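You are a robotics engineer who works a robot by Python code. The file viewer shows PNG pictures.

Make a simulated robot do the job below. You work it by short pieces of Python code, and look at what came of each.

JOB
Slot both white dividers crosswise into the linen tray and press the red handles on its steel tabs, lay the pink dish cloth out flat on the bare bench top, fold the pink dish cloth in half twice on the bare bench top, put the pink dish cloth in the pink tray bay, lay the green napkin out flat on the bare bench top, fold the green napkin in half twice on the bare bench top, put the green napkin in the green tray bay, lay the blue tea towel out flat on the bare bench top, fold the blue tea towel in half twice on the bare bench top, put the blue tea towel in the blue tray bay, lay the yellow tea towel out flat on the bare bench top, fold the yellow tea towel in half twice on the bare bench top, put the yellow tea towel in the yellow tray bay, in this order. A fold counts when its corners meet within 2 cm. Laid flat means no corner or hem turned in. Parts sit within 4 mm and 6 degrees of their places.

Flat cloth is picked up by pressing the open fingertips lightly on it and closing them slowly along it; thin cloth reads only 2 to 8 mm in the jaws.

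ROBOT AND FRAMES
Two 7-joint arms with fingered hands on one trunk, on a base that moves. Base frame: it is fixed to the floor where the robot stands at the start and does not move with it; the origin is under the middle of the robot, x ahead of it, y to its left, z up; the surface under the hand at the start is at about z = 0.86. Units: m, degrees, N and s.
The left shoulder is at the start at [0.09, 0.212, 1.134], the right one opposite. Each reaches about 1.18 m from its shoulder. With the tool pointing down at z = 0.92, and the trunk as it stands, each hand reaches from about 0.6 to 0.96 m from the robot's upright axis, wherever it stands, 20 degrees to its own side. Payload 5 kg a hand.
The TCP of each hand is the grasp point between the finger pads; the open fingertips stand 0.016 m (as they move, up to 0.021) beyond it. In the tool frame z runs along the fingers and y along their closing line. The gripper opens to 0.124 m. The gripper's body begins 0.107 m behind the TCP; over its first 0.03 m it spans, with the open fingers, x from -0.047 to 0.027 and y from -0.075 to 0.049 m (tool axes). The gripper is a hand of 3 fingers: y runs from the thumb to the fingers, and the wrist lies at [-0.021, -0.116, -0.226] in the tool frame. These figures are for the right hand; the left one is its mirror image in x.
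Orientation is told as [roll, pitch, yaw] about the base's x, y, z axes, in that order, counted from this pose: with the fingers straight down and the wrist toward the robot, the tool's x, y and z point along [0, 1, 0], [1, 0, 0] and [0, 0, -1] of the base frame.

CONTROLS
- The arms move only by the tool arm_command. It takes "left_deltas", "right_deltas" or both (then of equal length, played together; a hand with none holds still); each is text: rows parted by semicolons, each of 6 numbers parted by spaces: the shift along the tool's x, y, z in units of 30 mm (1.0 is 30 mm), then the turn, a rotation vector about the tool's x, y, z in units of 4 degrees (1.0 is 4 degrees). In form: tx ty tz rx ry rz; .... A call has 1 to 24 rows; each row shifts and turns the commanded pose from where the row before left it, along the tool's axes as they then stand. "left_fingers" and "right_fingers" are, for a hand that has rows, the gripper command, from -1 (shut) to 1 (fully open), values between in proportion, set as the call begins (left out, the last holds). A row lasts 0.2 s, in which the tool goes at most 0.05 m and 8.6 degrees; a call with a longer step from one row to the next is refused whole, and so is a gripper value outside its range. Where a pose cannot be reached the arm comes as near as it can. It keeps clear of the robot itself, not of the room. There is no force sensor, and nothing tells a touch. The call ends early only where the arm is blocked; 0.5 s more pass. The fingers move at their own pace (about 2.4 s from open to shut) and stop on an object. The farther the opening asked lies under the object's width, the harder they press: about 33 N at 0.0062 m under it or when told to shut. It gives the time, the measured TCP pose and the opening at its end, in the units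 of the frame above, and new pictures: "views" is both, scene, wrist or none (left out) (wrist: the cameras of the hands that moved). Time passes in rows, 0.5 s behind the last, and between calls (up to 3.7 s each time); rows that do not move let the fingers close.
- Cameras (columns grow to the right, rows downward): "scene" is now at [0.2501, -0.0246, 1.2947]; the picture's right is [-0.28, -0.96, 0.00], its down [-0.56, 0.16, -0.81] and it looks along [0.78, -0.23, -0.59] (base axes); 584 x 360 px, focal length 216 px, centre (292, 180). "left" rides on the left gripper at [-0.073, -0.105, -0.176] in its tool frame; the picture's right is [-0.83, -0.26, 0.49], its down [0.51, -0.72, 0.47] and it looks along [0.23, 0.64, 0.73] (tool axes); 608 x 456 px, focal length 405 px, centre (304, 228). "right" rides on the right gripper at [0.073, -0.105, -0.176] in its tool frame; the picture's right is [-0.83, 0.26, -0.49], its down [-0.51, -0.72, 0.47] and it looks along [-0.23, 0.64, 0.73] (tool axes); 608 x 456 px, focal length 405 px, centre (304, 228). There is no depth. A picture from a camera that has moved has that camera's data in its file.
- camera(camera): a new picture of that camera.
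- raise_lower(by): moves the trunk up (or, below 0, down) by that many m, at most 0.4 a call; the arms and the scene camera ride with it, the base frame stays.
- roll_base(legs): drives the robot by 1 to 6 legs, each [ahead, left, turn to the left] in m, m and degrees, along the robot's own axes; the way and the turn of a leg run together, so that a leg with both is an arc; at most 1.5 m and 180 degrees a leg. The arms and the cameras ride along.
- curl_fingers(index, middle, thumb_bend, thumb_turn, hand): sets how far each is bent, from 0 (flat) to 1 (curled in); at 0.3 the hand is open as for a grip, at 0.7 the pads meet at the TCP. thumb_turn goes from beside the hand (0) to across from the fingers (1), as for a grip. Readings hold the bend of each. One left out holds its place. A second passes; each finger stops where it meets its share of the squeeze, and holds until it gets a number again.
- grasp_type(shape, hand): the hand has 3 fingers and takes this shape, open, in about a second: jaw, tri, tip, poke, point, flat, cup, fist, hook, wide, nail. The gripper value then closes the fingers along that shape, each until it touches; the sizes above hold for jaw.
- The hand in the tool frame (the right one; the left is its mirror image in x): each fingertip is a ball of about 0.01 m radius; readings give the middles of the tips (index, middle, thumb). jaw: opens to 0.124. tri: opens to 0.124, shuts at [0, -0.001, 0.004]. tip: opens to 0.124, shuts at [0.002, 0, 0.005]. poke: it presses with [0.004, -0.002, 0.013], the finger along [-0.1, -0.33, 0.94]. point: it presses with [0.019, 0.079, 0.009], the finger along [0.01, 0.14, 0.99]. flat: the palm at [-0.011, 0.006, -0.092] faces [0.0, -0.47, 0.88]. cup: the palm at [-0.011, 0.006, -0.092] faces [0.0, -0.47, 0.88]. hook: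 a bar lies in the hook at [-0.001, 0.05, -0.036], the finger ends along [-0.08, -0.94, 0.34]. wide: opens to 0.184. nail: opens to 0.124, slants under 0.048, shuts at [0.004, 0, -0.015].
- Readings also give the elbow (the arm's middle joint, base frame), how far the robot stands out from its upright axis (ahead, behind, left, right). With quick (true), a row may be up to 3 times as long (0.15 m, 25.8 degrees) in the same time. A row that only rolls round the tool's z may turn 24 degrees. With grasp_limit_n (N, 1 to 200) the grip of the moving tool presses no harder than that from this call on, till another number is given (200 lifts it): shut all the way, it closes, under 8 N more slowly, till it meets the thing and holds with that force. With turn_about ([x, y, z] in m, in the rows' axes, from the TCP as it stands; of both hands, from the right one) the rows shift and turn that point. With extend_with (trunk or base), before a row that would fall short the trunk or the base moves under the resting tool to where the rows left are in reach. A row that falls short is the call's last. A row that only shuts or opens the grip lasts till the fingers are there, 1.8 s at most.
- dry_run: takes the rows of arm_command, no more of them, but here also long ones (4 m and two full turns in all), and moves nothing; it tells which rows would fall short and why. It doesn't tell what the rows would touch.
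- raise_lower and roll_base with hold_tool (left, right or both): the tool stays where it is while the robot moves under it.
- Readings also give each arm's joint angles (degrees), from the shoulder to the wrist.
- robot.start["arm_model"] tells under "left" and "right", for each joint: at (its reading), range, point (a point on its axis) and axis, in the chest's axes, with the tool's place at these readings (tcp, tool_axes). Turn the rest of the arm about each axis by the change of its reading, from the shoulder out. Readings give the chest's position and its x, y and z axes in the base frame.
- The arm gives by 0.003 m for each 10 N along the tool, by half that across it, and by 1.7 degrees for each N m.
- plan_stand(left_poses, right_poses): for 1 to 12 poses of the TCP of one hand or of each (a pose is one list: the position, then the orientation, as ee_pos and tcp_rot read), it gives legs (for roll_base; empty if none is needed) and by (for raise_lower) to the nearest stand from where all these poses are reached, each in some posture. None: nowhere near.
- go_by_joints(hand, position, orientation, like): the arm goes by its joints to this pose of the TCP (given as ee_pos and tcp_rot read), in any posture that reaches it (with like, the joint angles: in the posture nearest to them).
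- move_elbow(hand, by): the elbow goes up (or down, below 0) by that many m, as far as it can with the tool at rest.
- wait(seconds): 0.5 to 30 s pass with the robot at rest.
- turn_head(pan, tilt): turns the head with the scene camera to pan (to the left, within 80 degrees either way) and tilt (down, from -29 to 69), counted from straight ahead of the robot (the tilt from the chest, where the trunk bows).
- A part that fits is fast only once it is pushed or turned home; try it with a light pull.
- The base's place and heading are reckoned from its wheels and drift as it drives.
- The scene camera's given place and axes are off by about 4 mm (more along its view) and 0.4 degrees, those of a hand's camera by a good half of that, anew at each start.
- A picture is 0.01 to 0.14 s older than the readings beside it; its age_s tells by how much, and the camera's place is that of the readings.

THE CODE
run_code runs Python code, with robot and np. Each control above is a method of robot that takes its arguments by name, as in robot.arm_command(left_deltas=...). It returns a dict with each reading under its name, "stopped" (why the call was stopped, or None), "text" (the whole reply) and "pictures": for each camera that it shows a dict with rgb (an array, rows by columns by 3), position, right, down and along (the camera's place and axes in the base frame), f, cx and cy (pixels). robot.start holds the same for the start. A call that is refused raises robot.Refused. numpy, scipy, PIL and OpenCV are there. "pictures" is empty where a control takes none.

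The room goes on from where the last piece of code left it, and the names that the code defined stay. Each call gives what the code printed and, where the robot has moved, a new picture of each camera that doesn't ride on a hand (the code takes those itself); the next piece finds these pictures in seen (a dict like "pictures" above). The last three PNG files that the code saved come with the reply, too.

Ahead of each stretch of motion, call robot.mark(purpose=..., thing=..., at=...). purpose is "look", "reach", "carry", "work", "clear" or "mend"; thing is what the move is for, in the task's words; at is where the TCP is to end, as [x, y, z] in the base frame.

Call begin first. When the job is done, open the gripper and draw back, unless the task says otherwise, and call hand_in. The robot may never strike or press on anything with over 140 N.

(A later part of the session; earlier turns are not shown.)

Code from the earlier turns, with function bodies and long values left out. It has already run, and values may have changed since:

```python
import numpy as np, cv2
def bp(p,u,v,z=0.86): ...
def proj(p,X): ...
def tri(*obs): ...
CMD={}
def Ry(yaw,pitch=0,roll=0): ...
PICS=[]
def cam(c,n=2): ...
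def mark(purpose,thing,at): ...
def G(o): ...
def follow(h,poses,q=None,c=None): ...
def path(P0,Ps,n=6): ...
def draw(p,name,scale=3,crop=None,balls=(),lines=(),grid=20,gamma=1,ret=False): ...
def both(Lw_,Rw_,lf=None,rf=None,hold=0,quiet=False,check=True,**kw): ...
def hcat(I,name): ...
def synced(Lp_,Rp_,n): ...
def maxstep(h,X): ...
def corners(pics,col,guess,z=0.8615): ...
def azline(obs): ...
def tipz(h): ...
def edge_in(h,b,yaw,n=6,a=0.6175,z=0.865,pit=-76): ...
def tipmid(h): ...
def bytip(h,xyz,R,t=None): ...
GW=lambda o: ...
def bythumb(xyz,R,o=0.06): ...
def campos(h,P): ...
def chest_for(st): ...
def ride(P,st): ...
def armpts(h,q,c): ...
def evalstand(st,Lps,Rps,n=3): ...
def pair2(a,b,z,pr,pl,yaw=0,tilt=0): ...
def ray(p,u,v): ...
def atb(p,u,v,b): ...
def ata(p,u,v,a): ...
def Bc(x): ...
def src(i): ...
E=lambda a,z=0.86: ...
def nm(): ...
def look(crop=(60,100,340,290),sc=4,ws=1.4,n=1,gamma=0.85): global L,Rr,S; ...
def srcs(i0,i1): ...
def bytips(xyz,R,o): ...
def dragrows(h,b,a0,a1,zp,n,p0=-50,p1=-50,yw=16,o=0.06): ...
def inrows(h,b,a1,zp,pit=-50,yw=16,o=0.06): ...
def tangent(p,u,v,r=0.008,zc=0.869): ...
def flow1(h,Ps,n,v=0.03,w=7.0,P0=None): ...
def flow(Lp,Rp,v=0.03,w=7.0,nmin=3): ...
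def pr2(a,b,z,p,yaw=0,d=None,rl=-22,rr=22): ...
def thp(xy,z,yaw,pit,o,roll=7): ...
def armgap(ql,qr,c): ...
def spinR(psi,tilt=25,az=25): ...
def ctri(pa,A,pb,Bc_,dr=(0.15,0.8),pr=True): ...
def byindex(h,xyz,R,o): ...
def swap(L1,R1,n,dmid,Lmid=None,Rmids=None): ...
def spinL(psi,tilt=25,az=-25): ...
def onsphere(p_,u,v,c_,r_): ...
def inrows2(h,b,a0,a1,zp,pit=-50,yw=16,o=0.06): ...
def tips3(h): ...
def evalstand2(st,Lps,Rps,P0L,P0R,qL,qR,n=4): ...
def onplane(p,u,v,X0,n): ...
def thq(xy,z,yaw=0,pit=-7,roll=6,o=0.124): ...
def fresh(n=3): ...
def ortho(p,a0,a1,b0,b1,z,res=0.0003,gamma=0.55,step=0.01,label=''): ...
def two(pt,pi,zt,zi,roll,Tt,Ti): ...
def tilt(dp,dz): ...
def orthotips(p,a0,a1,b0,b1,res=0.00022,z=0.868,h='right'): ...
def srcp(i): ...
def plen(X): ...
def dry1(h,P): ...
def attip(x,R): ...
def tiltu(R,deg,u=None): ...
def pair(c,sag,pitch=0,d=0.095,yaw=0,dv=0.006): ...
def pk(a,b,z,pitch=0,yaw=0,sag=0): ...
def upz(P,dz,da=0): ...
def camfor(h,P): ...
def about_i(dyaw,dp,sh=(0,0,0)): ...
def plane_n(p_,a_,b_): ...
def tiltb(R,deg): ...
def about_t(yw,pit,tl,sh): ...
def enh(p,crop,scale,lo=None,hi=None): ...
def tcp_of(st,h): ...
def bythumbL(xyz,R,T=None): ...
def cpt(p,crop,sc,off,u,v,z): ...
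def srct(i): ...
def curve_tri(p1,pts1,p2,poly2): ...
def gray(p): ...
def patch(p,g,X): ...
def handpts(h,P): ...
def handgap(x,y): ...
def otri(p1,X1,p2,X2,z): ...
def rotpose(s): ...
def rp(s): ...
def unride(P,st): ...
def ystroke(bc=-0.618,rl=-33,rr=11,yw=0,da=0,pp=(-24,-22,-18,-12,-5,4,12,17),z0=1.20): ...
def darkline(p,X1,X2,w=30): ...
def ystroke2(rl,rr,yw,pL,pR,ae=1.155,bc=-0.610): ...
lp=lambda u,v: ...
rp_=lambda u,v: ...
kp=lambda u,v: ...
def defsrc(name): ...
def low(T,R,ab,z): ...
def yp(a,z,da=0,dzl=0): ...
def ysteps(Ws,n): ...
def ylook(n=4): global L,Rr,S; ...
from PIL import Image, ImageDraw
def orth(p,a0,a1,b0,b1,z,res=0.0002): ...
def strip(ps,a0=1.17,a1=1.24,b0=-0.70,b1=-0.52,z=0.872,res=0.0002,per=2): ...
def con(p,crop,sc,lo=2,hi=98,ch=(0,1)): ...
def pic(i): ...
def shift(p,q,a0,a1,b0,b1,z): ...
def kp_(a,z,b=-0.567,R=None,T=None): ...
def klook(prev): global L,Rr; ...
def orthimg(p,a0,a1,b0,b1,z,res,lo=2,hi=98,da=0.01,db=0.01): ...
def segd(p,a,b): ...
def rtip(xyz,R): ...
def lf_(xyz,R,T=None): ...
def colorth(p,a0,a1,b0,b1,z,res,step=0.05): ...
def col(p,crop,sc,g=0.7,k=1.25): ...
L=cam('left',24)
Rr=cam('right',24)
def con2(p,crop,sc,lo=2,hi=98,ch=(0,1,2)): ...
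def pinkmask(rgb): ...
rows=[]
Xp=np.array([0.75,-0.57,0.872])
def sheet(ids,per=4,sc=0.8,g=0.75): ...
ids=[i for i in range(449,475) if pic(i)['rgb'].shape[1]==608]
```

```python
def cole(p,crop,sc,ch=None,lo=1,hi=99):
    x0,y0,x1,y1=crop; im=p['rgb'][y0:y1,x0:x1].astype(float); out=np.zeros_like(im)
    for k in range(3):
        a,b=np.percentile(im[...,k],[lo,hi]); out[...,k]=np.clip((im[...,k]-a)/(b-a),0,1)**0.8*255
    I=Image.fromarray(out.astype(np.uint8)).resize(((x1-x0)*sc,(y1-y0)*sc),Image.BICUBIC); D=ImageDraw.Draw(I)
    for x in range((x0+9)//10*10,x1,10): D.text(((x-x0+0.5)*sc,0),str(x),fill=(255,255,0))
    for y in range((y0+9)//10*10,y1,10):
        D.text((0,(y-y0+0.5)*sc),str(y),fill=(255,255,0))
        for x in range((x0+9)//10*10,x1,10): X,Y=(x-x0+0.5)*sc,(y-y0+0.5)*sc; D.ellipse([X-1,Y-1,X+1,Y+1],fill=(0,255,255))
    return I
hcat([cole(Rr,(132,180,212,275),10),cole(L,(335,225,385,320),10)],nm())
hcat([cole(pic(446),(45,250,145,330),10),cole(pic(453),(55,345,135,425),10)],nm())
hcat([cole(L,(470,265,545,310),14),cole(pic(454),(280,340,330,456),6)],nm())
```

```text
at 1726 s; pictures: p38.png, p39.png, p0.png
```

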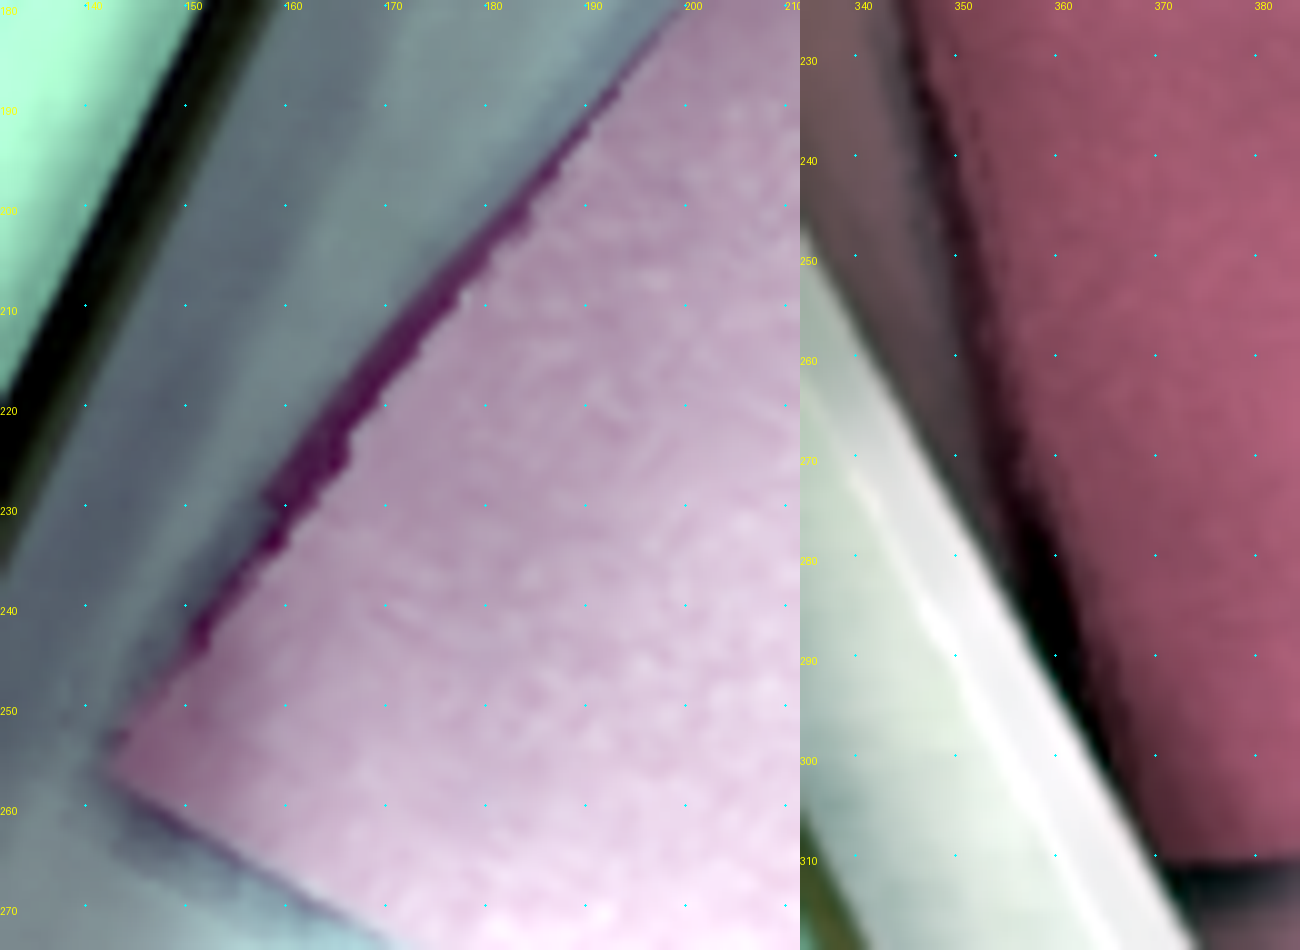

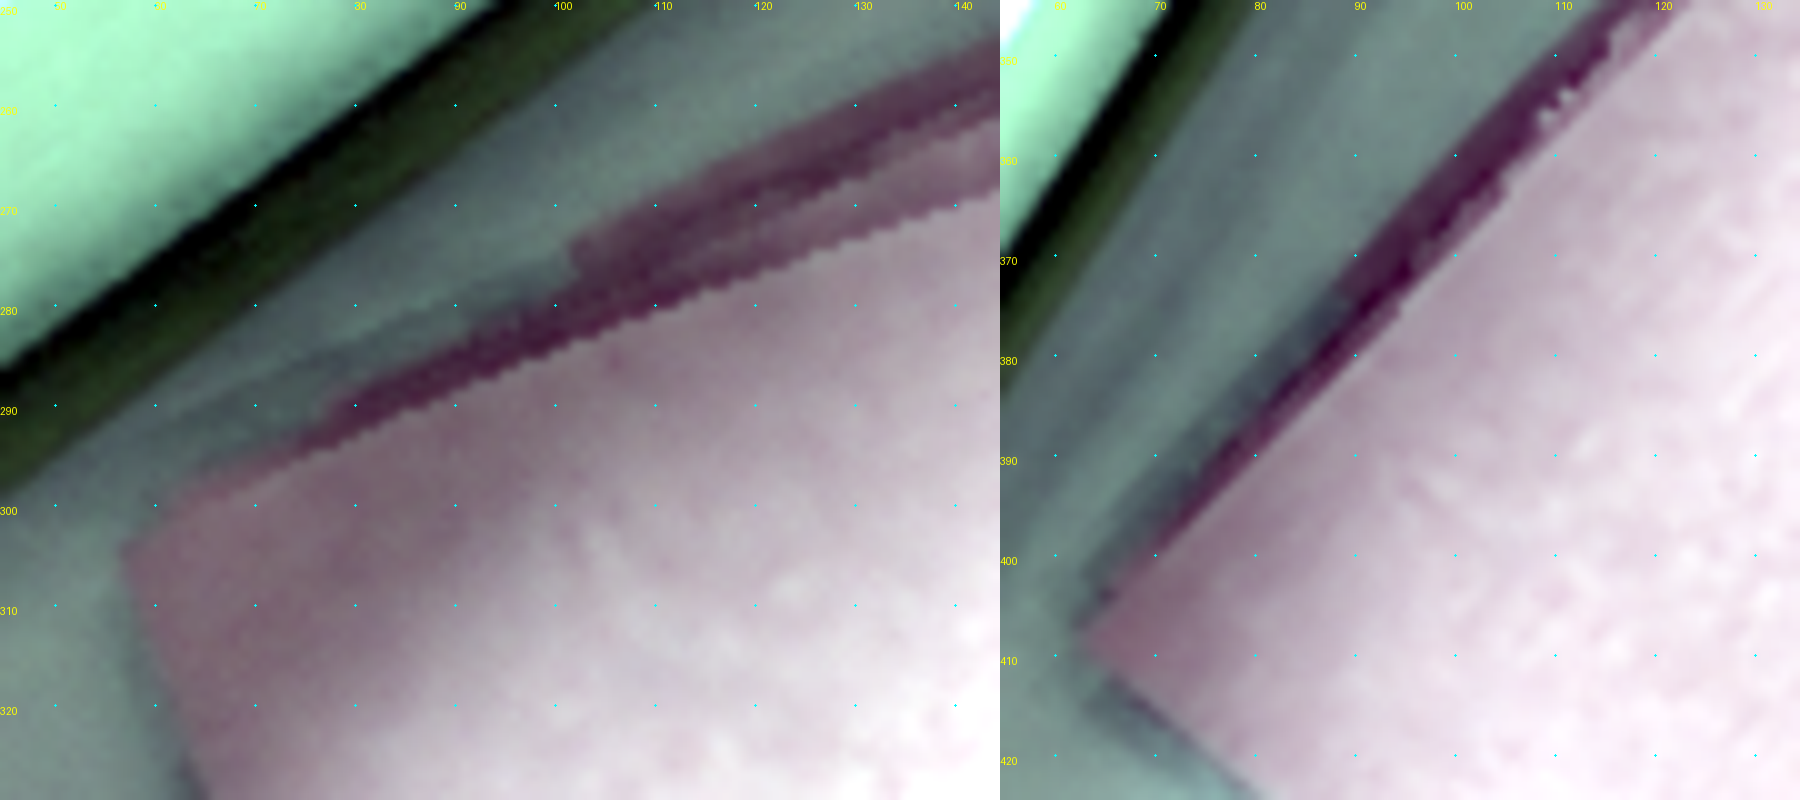

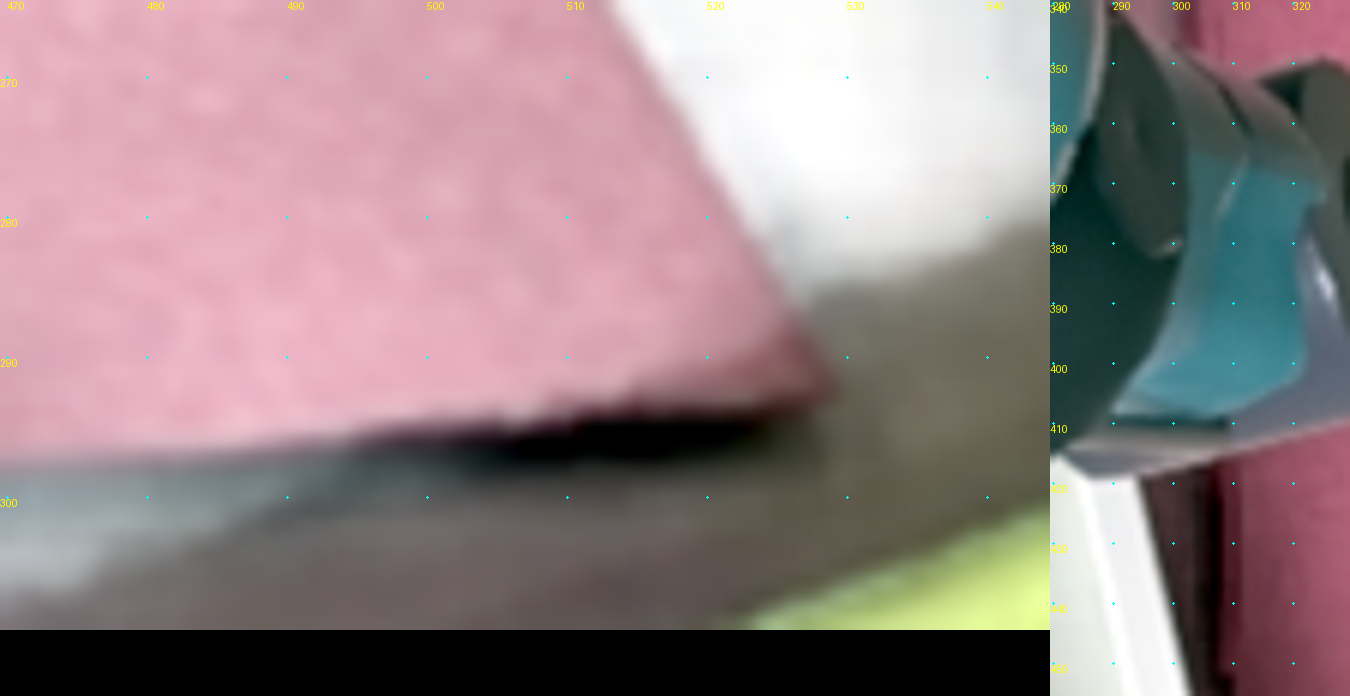

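```python
PC={n_:bp(Rr,u,v,z) for n_,(u,v,z) in {'l1':(142,257,0.871),'l2':(142.5,253,0.870),'l3':(150,243,0.869),'l4':(157.5,229,0.868)}.items()}
print({k:np.round(v,4).tolist() for k,v in PC.items()},{a+b:round(float(np.linalg.norm(PC[a]-PC[b])),4) for a in PC for b in PC if a<b})
print('top corner stereo',tri((Rr,142,257),(L,369.5,311)))
print('far-left',tri((Rr,250.5,123.5),(L,343,178)),'K end',np.round(bp(L,529,293.3,0.872),4),'far right',np.round(bp(L,473,171,0.89),4))
print('green l1',np.round(bp(L,109.5,421,0.874),4),'l2',np.round(bp(L,128.5,435.5,0.871),4))
hcat([orthimg(Rr,0.71,0.96,-0.74,-0.47,0.872,0.00028,1,99),orthimg(L,0.71,0.96,-0.74,-0.47,0.872,0.00028,1,99)],nm())
for i in range(365,400):
    try: s=srct(i)
    except: continue
    if s and 'green' in s and ('both(' in s or 'drive(' in s): print('####',i); print('\n'.join(l[:300] for l in s.split('\n') if not l.startswith(('draw','hcat','look','S=')))[:900])
```

```text
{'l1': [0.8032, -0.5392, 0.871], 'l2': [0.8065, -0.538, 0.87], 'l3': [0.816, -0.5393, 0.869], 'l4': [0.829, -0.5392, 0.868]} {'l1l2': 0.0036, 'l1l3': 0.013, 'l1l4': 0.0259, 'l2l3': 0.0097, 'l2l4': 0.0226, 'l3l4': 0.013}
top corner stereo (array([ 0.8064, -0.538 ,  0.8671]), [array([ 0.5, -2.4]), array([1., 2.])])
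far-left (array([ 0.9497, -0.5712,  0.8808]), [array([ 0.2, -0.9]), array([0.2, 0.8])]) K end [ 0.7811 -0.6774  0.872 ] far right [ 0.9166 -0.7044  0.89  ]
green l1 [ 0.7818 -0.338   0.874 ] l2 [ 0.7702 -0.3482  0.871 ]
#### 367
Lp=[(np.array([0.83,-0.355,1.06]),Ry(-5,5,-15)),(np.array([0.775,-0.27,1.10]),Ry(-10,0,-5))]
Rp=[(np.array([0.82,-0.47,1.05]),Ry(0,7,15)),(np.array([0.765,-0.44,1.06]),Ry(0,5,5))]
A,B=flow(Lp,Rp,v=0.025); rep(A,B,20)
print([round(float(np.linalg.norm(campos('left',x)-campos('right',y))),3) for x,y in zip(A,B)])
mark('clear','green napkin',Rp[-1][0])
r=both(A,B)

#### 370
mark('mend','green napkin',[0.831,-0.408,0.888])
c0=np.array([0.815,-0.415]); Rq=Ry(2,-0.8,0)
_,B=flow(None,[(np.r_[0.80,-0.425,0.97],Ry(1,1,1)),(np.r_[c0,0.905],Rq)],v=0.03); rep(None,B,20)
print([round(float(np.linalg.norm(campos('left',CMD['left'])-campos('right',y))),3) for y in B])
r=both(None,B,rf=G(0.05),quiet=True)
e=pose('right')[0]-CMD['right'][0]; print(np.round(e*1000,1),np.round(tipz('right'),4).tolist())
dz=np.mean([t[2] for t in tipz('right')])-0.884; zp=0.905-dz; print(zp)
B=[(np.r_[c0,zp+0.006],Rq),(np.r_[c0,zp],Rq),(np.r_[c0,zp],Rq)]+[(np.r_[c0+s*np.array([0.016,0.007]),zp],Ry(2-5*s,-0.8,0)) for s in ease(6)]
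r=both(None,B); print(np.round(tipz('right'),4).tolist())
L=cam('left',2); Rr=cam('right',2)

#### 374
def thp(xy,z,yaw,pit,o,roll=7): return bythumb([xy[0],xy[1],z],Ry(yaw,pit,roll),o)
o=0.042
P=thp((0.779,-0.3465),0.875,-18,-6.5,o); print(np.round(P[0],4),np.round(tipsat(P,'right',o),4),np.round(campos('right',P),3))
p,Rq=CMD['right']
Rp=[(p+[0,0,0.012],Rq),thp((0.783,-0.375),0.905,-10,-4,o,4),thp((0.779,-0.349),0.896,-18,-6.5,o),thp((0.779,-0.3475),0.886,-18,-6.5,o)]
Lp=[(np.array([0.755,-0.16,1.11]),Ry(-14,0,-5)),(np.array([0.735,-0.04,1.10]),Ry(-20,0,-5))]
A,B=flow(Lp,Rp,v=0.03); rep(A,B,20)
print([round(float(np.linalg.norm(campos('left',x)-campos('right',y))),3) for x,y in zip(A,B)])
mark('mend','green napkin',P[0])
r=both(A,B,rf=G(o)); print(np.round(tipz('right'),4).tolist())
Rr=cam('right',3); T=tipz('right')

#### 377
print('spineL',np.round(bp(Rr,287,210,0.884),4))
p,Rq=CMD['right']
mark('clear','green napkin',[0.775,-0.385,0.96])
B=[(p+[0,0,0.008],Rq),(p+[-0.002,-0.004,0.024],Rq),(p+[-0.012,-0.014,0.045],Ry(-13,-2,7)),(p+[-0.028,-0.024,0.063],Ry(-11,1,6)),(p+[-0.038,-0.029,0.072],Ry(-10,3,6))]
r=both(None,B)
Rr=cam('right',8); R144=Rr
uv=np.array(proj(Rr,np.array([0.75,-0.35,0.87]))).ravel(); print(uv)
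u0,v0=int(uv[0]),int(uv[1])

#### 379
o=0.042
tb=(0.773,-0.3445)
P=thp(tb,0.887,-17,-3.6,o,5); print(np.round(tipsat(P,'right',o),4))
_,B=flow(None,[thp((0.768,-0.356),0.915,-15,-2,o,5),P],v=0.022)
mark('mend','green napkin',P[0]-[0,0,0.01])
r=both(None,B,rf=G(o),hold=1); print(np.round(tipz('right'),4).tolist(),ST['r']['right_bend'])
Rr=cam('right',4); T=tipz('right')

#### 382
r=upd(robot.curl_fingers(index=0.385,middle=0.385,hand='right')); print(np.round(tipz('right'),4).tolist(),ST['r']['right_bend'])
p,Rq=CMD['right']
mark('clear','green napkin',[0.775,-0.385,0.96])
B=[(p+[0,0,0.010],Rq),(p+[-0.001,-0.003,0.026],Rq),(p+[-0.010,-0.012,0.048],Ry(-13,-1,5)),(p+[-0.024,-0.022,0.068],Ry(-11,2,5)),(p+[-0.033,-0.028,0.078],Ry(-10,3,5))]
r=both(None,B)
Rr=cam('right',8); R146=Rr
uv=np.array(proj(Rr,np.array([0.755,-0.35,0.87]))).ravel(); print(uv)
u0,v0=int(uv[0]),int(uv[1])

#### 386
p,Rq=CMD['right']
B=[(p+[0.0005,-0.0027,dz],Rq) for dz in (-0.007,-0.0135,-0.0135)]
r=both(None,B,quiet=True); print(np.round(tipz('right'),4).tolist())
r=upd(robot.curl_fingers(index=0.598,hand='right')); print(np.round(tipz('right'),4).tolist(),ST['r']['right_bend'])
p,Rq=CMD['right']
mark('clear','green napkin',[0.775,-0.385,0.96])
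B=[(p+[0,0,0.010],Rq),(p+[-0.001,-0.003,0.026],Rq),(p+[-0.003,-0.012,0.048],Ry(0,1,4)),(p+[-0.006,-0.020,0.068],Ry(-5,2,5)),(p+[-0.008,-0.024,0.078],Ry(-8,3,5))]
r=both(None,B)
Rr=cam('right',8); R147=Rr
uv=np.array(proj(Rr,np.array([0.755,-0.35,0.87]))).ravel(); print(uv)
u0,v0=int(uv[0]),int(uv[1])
at 1726 s; pictures: p1.png
```

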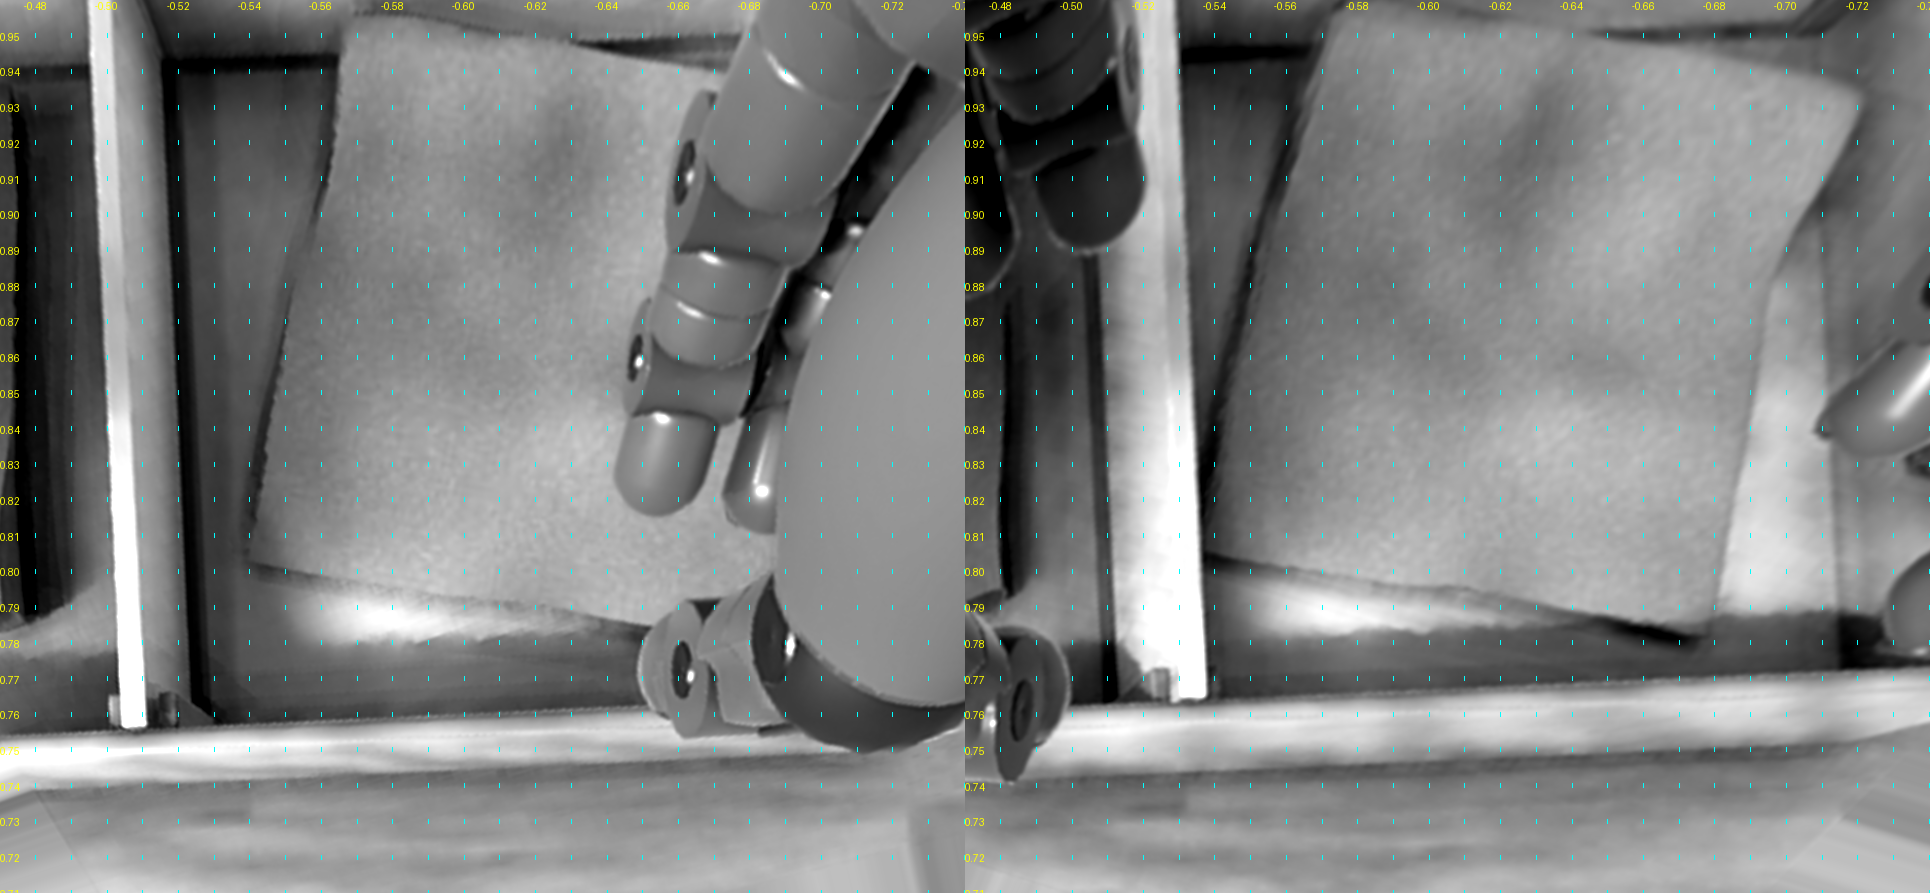

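```python
for i in range(371,390):
    s=srct(i)
    print('####',i); print('\n'.join(l[:330] for l in s.split('\n') if not l.startswith(('draw(','hcat','look','S=')))[:800])
ids=[i for i in range(600,622) if pic(i)['rgb'].shape[1]==608 and pic(i)['position'][1]<-0.25]; print([(i,np.round(pic(i)['position'],2).tolist()) for i in ids])
ims=[]
for i in ids:
    p=pic(i); u,v=proj(p,np.array([0.775,-0.35,0.872]))
    if 40<u<568 and 40<v<440:
        I=orthimg(p,0.73,0.82,-0.39,-0.31,0.872,0.00017,2,90); ImageDraw.Draw(I).text((200,20),str(i),fill=(255,0,0)); ims.append(I)
w,h=ims[0].size; O=Image.new('RGB',(w*4,h*((len(ims)+3)//4)))
for k,I in enumerate(ims): O.paste(I,((k%4)*w,(k//4)*h))
O.save(nm())
```

```text
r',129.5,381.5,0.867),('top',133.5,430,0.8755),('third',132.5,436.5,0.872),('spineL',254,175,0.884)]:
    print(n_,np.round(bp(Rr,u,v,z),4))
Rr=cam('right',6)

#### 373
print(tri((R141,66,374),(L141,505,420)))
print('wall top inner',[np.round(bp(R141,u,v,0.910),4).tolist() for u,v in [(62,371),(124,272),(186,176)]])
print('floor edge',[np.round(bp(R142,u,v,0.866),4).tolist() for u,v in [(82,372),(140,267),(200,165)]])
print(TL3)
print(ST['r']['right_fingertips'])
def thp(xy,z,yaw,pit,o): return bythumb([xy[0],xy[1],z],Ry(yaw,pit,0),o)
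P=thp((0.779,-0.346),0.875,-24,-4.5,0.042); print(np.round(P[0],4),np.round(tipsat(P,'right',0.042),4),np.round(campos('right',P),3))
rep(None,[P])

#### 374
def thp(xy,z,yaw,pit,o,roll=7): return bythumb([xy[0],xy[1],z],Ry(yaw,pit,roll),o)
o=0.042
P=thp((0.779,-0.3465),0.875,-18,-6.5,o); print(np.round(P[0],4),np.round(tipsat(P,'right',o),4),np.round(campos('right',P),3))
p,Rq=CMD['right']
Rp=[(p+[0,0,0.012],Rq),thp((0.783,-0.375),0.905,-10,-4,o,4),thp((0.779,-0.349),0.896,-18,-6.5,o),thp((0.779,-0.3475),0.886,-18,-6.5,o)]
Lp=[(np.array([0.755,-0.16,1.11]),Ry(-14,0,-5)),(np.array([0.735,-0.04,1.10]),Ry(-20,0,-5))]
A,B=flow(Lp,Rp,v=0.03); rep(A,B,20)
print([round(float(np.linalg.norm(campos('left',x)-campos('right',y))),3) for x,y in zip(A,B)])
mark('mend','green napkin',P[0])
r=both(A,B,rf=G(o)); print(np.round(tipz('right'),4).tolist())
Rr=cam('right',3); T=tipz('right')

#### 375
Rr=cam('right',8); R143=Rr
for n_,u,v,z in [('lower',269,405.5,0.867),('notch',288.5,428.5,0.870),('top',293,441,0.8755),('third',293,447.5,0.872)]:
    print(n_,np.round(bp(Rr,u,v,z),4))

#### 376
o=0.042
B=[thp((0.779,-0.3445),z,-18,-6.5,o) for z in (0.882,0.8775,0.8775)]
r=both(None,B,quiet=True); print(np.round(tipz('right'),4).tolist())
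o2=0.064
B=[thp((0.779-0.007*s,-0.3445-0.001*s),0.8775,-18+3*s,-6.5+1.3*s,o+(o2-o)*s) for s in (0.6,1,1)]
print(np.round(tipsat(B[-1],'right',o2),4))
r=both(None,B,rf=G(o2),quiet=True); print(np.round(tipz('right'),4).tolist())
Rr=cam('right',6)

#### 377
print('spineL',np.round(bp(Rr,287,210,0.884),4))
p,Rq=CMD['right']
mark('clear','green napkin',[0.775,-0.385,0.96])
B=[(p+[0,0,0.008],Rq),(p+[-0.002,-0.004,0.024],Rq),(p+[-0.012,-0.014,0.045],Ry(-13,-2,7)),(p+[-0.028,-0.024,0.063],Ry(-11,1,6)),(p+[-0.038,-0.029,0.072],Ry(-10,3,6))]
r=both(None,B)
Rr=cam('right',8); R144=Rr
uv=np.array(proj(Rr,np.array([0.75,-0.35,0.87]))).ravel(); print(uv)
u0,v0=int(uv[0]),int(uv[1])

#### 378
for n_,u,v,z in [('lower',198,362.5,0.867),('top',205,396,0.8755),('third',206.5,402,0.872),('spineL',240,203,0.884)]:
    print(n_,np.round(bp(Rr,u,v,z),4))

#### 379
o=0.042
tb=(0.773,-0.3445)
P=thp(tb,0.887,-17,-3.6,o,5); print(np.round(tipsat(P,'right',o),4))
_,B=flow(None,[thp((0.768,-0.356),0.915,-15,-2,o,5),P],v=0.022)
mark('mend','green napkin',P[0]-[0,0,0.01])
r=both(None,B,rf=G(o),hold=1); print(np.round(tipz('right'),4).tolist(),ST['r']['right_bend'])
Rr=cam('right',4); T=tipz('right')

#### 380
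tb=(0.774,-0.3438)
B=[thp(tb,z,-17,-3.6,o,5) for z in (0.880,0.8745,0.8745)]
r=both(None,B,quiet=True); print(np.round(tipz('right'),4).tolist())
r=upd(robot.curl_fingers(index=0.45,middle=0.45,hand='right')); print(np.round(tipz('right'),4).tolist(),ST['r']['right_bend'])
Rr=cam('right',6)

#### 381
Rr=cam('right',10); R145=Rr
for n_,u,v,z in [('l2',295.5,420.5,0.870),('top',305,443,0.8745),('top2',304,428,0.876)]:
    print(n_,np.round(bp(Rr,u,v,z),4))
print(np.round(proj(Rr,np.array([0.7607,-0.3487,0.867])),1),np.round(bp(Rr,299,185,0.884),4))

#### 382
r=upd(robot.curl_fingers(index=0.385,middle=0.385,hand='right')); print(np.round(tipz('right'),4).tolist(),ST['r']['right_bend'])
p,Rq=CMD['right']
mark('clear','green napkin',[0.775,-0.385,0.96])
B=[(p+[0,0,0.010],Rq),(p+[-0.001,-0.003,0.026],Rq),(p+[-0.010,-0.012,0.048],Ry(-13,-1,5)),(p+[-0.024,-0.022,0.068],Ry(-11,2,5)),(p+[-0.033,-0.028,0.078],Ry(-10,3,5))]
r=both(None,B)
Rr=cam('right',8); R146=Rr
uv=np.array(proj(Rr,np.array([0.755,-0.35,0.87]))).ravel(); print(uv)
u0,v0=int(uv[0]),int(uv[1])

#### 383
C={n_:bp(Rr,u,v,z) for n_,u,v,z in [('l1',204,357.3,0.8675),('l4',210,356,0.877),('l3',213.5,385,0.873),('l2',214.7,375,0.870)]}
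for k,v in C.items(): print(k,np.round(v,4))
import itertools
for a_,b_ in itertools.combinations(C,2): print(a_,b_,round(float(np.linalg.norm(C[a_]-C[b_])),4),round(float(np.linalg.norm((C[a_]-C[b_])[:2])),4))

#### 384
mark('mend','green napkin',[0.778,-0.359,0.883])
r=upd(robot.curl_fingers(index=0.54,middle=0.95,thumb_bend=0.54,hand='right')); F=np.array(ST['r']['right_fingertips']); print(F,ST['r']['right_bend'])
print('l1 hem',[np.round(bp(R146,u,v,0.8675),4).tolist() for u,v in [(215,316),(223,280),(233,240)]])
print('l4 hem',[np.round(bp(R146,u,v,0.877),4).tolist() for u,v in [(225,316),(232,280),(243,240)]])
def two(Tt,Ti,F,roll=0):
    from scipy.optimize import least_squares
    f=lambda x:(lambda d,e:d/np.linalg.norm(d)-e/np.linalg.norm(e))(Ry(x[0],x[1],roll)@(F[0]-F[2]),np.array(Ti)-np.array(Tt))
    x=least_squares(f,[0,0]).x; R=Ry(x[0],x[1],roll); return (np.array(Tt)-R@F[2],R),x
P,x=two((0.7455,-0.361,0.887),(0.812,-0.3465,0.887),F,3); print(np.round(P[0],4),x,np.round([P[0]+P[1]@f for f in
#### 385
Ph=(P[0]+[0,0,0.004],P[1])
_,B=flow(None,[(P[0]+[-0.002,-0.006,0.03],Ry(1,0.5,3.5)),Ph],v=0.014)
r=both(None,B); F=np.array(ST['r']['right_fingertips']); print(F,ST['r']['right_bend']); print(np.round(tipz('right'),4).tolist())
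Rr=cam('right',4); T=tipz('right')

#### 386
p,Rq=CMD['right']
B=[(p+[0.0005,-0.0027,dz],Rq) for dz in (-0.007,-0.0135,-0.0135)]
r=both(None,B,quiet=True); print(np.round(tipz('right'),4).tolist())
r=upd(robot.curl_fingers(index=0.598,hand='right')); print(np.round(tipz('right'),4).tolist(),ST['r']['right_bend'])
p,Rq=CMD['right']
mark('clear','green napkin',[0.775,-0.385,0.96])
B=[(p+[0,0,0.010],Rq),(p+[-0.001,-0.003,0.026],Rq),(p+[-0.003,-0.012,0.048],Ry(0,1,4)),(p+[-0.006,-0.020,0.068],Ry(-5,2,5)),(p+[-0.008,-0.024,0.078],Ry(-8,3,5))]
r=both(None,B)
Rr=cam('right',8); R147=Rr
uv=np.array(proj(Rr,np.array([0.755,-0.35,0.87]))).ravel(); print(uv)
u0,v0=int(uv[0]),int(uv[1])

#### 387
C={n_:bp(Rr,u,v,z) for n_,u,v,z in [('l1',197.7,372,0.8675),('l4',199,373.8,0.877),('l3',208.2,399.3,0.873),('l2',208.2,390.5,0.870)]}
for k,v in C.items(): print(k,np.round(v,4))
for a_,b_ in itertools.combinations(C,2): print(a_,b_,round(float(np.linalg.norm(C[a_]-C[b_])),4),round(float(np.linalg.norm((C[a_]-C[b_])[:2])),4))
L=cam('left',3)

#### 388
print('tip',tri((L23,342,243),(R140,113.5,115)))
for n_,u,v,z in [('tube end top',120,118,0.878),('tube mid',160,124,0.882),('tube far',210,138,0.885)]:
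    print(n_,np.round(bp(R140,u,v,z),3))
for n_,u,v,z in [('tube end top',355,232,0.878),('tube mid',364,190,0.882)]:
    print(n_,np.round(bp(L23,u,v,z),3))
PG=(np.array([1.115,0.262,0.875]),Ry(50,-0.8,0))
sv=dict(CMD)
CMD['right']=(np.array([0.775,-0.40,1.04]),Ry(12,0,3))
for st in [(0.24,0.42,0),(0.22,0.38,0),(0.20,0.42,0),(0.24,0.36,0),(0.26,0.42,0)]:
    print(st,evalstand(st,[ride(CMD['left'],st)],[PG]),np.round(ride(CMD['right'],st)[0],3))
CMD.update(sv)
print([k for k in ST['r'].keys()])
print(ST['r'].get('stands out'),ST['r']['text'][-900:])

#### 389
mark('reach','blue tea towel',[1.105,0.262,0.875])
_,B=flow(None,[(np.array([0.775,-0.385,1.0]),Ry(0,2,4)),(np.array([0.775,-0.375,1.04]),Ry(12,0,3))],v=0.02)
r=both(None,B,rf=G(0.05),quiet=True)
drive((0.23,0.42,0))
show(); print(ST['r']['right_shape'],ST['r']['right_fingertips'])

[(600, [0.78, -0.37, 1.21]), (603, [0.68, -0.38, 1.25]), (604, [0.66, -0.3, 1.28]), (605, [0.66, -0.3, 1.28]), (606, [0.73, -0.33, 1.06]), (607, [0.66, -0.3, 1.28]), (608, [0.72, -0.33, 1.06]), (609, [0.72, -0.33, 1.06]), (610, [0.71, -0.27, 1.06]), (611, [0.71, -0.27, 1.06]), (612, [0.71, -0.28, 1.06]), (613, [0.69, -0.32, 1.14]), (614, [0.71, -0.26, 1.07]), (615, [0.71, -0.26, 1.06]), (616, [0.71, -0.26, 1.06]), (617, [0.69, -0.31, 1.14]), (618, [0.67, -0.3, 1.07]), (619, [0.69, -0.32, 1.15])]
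at 1726 s; pictures: none, as the robot has not moved
```

```python
print('divider near end',tri((L,390.5,358.5),(Rr,64,302.5)),'cross',tri((L,284,165.5),(Rr,186,73)))
print('rim inner',[np.round(bp(Rr,u,v,0.91),4).tolist() for u,v in ((10,289),(100,312),(200,341),(265,360))],[np.round(bp(L,u,v,0.91),4).tolist() for u,v in ((420,351),(500,322),(570,291))])
print('rim outer',[np.round(bp(Rr,u,v,0.908),4).tolist() for u,v in ((10,303),(100,329),(200,359))])
hcat([cole(Rr,(0,260,300,410),6)],nm())
hcat([col(Rr,(0,170,120,270),9,0.6,1.5),col(L,(255,255,345,365),8,0.6,1.3)],nm())
oH=0.036; TH=np.array([[0.008,0.01+oH/2,0.005],[-0.016,0.01+oH/2,0.005],[0,-0.011-oH/2,0.004]])
def ridx(xyz,R,T=TH): return (np.array(xyz,float)-R@T[0],R)
RHk=Ry(2,0,3)
Rp=[ridx((0.775,-0.60,0.945),Ry(0,5,7)),ridx((0.768,-0.556,0.92),RHk),ridx((0.766,-0.553,0.898),RHk),ridx((0.722,-0.555,0.898),RHk)]
FR=follow('right',path(CMD['right'],Rp,3)); print([np.round(x[0]).astype(int).tolist() for x in FR[2::3]],max(x[1] for x in FR),'elbow',[np.round(x[2],3).tolist() for x in FR[2::3]])
print(np.round(handpts('right',Rp[-1]),3).tolist())
LW=(np.array([0.735,-0.255,0.995]),Ry(-10,0,-20)); FL=follow('left',path(CMD['left'],[LW],4)); print(np.round(FL[-1][0]).astype(int).tolist(),FL[-1][1],np.round(campos('left',LW),3),proj(camfor('left',LW),np.array([0.775,-0.342,0.872])),proj(camfor('left',LW),np.array([0.74,-0.342,0.872])))
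```

```text
divider near end (array([ 0.7522, -0.5196,  0.9072]), [array([1.5, 2.6]), array([ 0.9, -3.2])]) cross (array([ 0.9547, -0.5089,  0.9048]), [array([0.8, 2.5]), array([ 0.4, -3.2])])
rim inner [[0.7476, -0.4923, 0.91], [0.7512, -0.5409, 0.91], [0.7536, -0.5999, 0.91], [0.7552, -0.6408, 0.91]] [[0.7519, -0.5396, 0.91], [0.7537, -0.6059, 0.91], [0.7596, -0.6756, 0.91]]
rim outer [[0.741, -0.4956, 0.908], [0.7428, -0.5449, 0.908], [0.7443, -0.6038, 0.908]]
[[102, 55, -45, 68, 75, -78, 0], [95, 59, -45, 81, 72, -70, 5], [94, 59, -45, 81, 71, -68, 6], [90, 65, -44, 89, 73, -67, 8]] 4.65712874133295e-05 elbow [[0.232, -0.603, 1.048], [0.199, -0.616, 1.029], [0.194, -0.617, 1.022], [0.149, -0.636, 1.03]]
[[0.694, -0.564, 0.903], [0.694, -0.568, 0.982], [0.645, -0.584, 1.052], [0.58, -0.601, 1.127], [0.587, -0.504, 1.082]]
[127, 19, -86, 91, 62, -66, 82] 7.32015495534516e-06 [ 0.63  -0.245  1.185] [398.7634 293.7021] [423.6961 326.922 ]
at 1726 s; pictures: p3.png, p4.png
```

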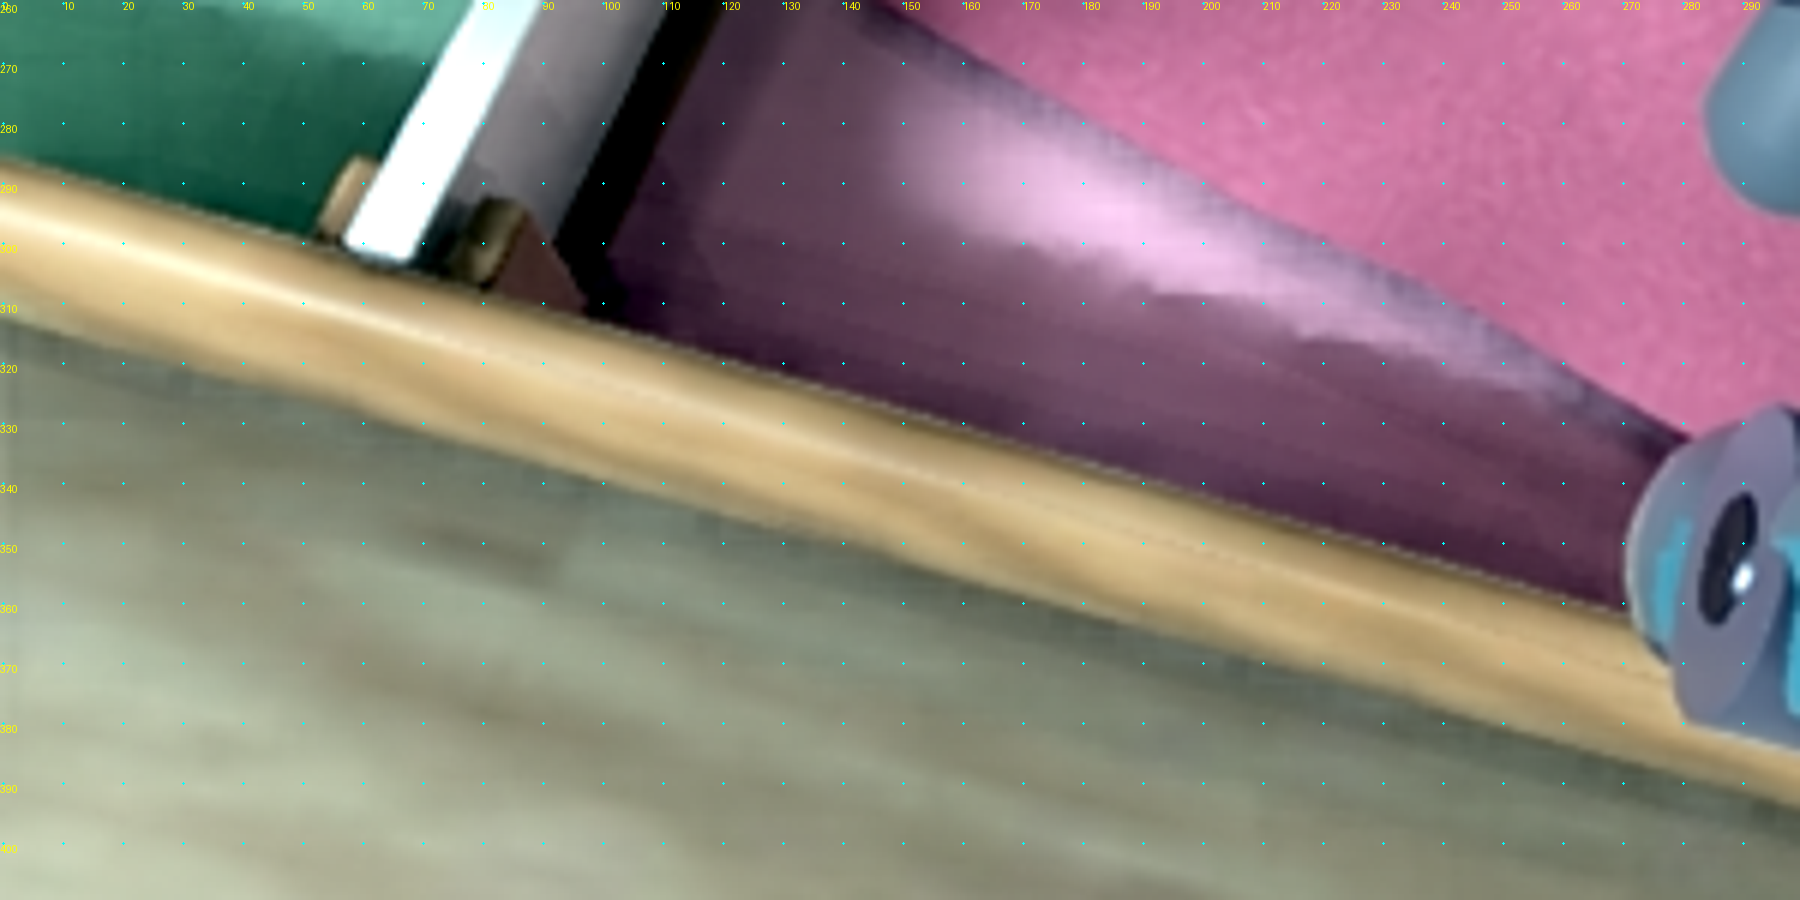

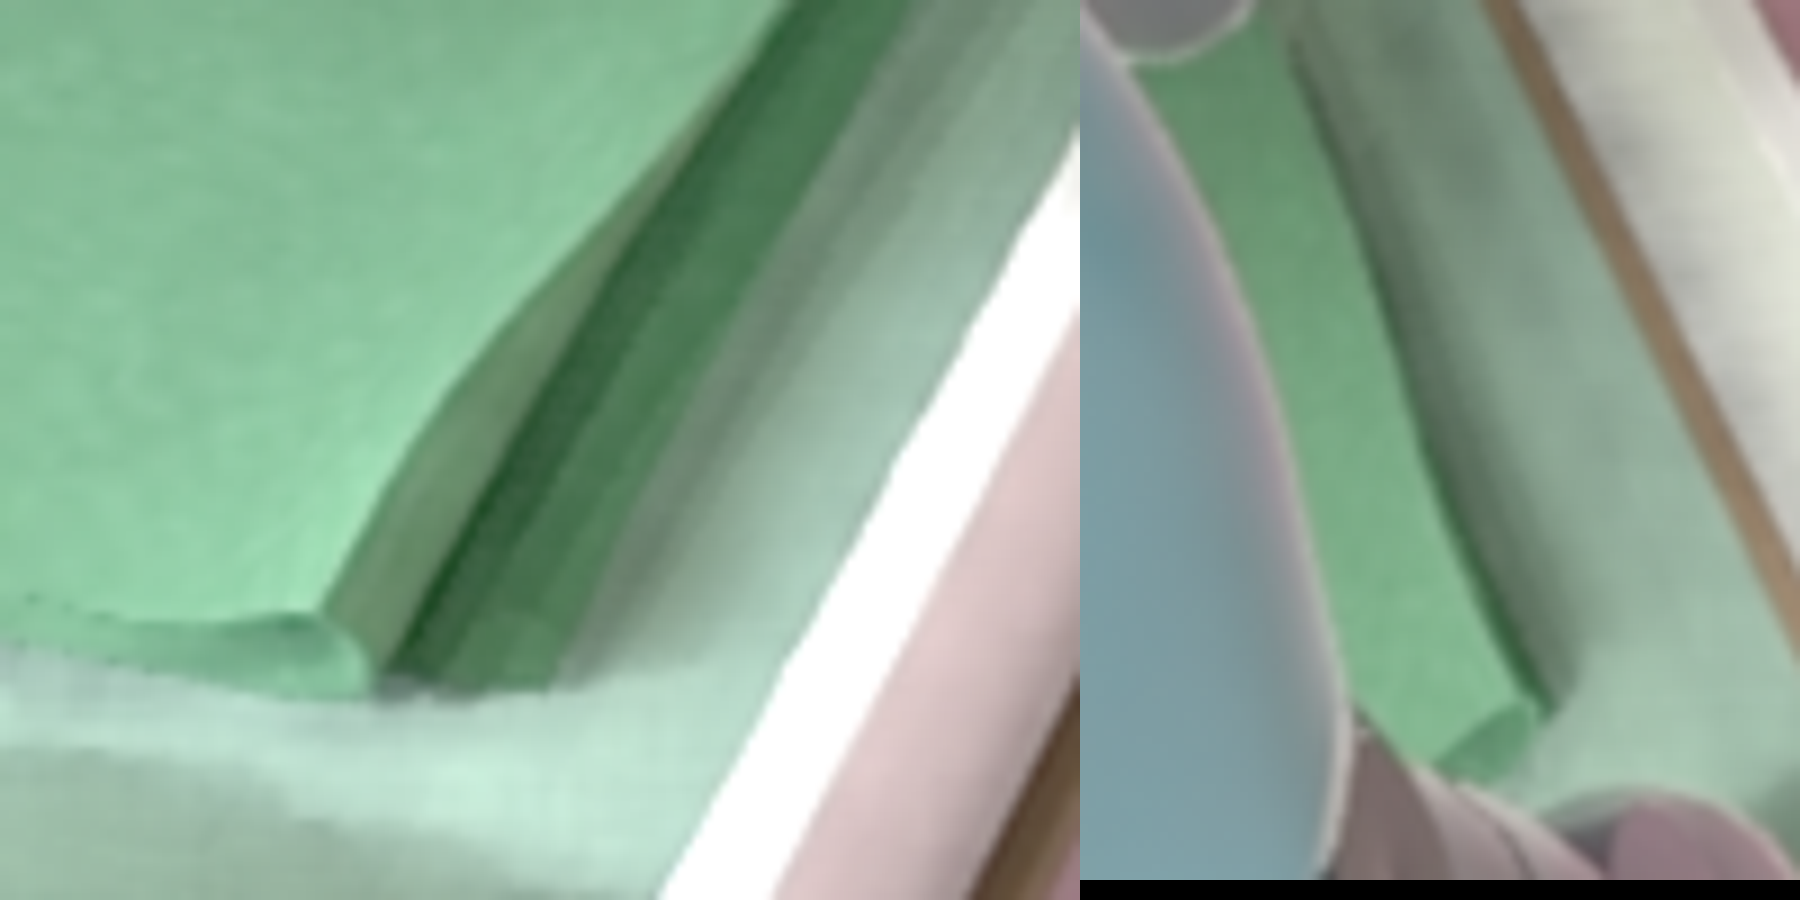

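```python
lq=lambda x,y:(255+(x-1080)/8-0.5,255+y/8-0.5); rq=lambda x,y:(x/9-0.5,170+y/9-0.5)
g1,e1=tri((L,*lq(1532,712)),(Rr,*rq(345,635))); g2,e2=tri((L,*lq(1562,705)),(Rr,*rq(552,688))); print('green K',np.round(g1,4),np.round(g2,4),round(float(np.linalg.norm(g1-g2)),4),np.round(e1,1).tolist(),np.round(e2,1).tolist())
Rp=[ridx((0.778,-0.605,0.950),Ry(0,5,7)),ridx((0.770,-0.560,0.925),RHk),ridx((0.768,-0.555,0.898),RHk)]
n=11
A,_=synced([(np.array([0.752,-0.36,0.99]),Ry(-7,1,-27)),LW],None,n); _,B=synced(None,Rp,n)
print(maxstep('left',A),maxstep('right',B),[round(handgap(x,y),3) for x,y in zip(A,B)],[np.round(P[0]+P[1]@TH[0],3).tolist() for P in B[-4:]])
mark('mend','linen tray',B[-1][0])
r=both(A,B,rf=G(oH),quiet=True); print(np.round(tipz('right'),4).tolist())
L=cam('left',16); Rr=cam('right',10); S=cam('scene',8); Lp1,Rp1,Sp1=L,Rr,S
hcat([draw(L,None,scale=1.6,grid=40,gamma=0.7,ret=True),draw(Rr,None,scale=1.6,grid=40,gamma=0.7,ret=True)],nm())
```

```text
green K [ 0.7873 -0.4781  0.8845] [ 0.7941 -0.4853  0.8666] 0.0204 [[0.8, 1.7], [0.5, -2.0]] [[0.9, 2.0], [0.6, -2.3]]
(np.float64(0.024), np.float64(1.8)) (np.float64(0.015), np.float64(2.1)) [0.192, 0.196, 0.201, 0.207, 0.212, 0.218, 0.226, 0.237, 0.253, 0.267, 0.279] [[0.77, -0.56, 0.925], [0.769, -0.557, 0.915], [0.769, -0.555, 0.905], [0.768, -0.555, 0.898]]
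[[0.7695, -0.5552, 0.8959], [0.7703, -0.5773, 0.8947], [0.7133, -0.5647, 0.8975]]
at 1729 s; pictures: scene, p5.png
```

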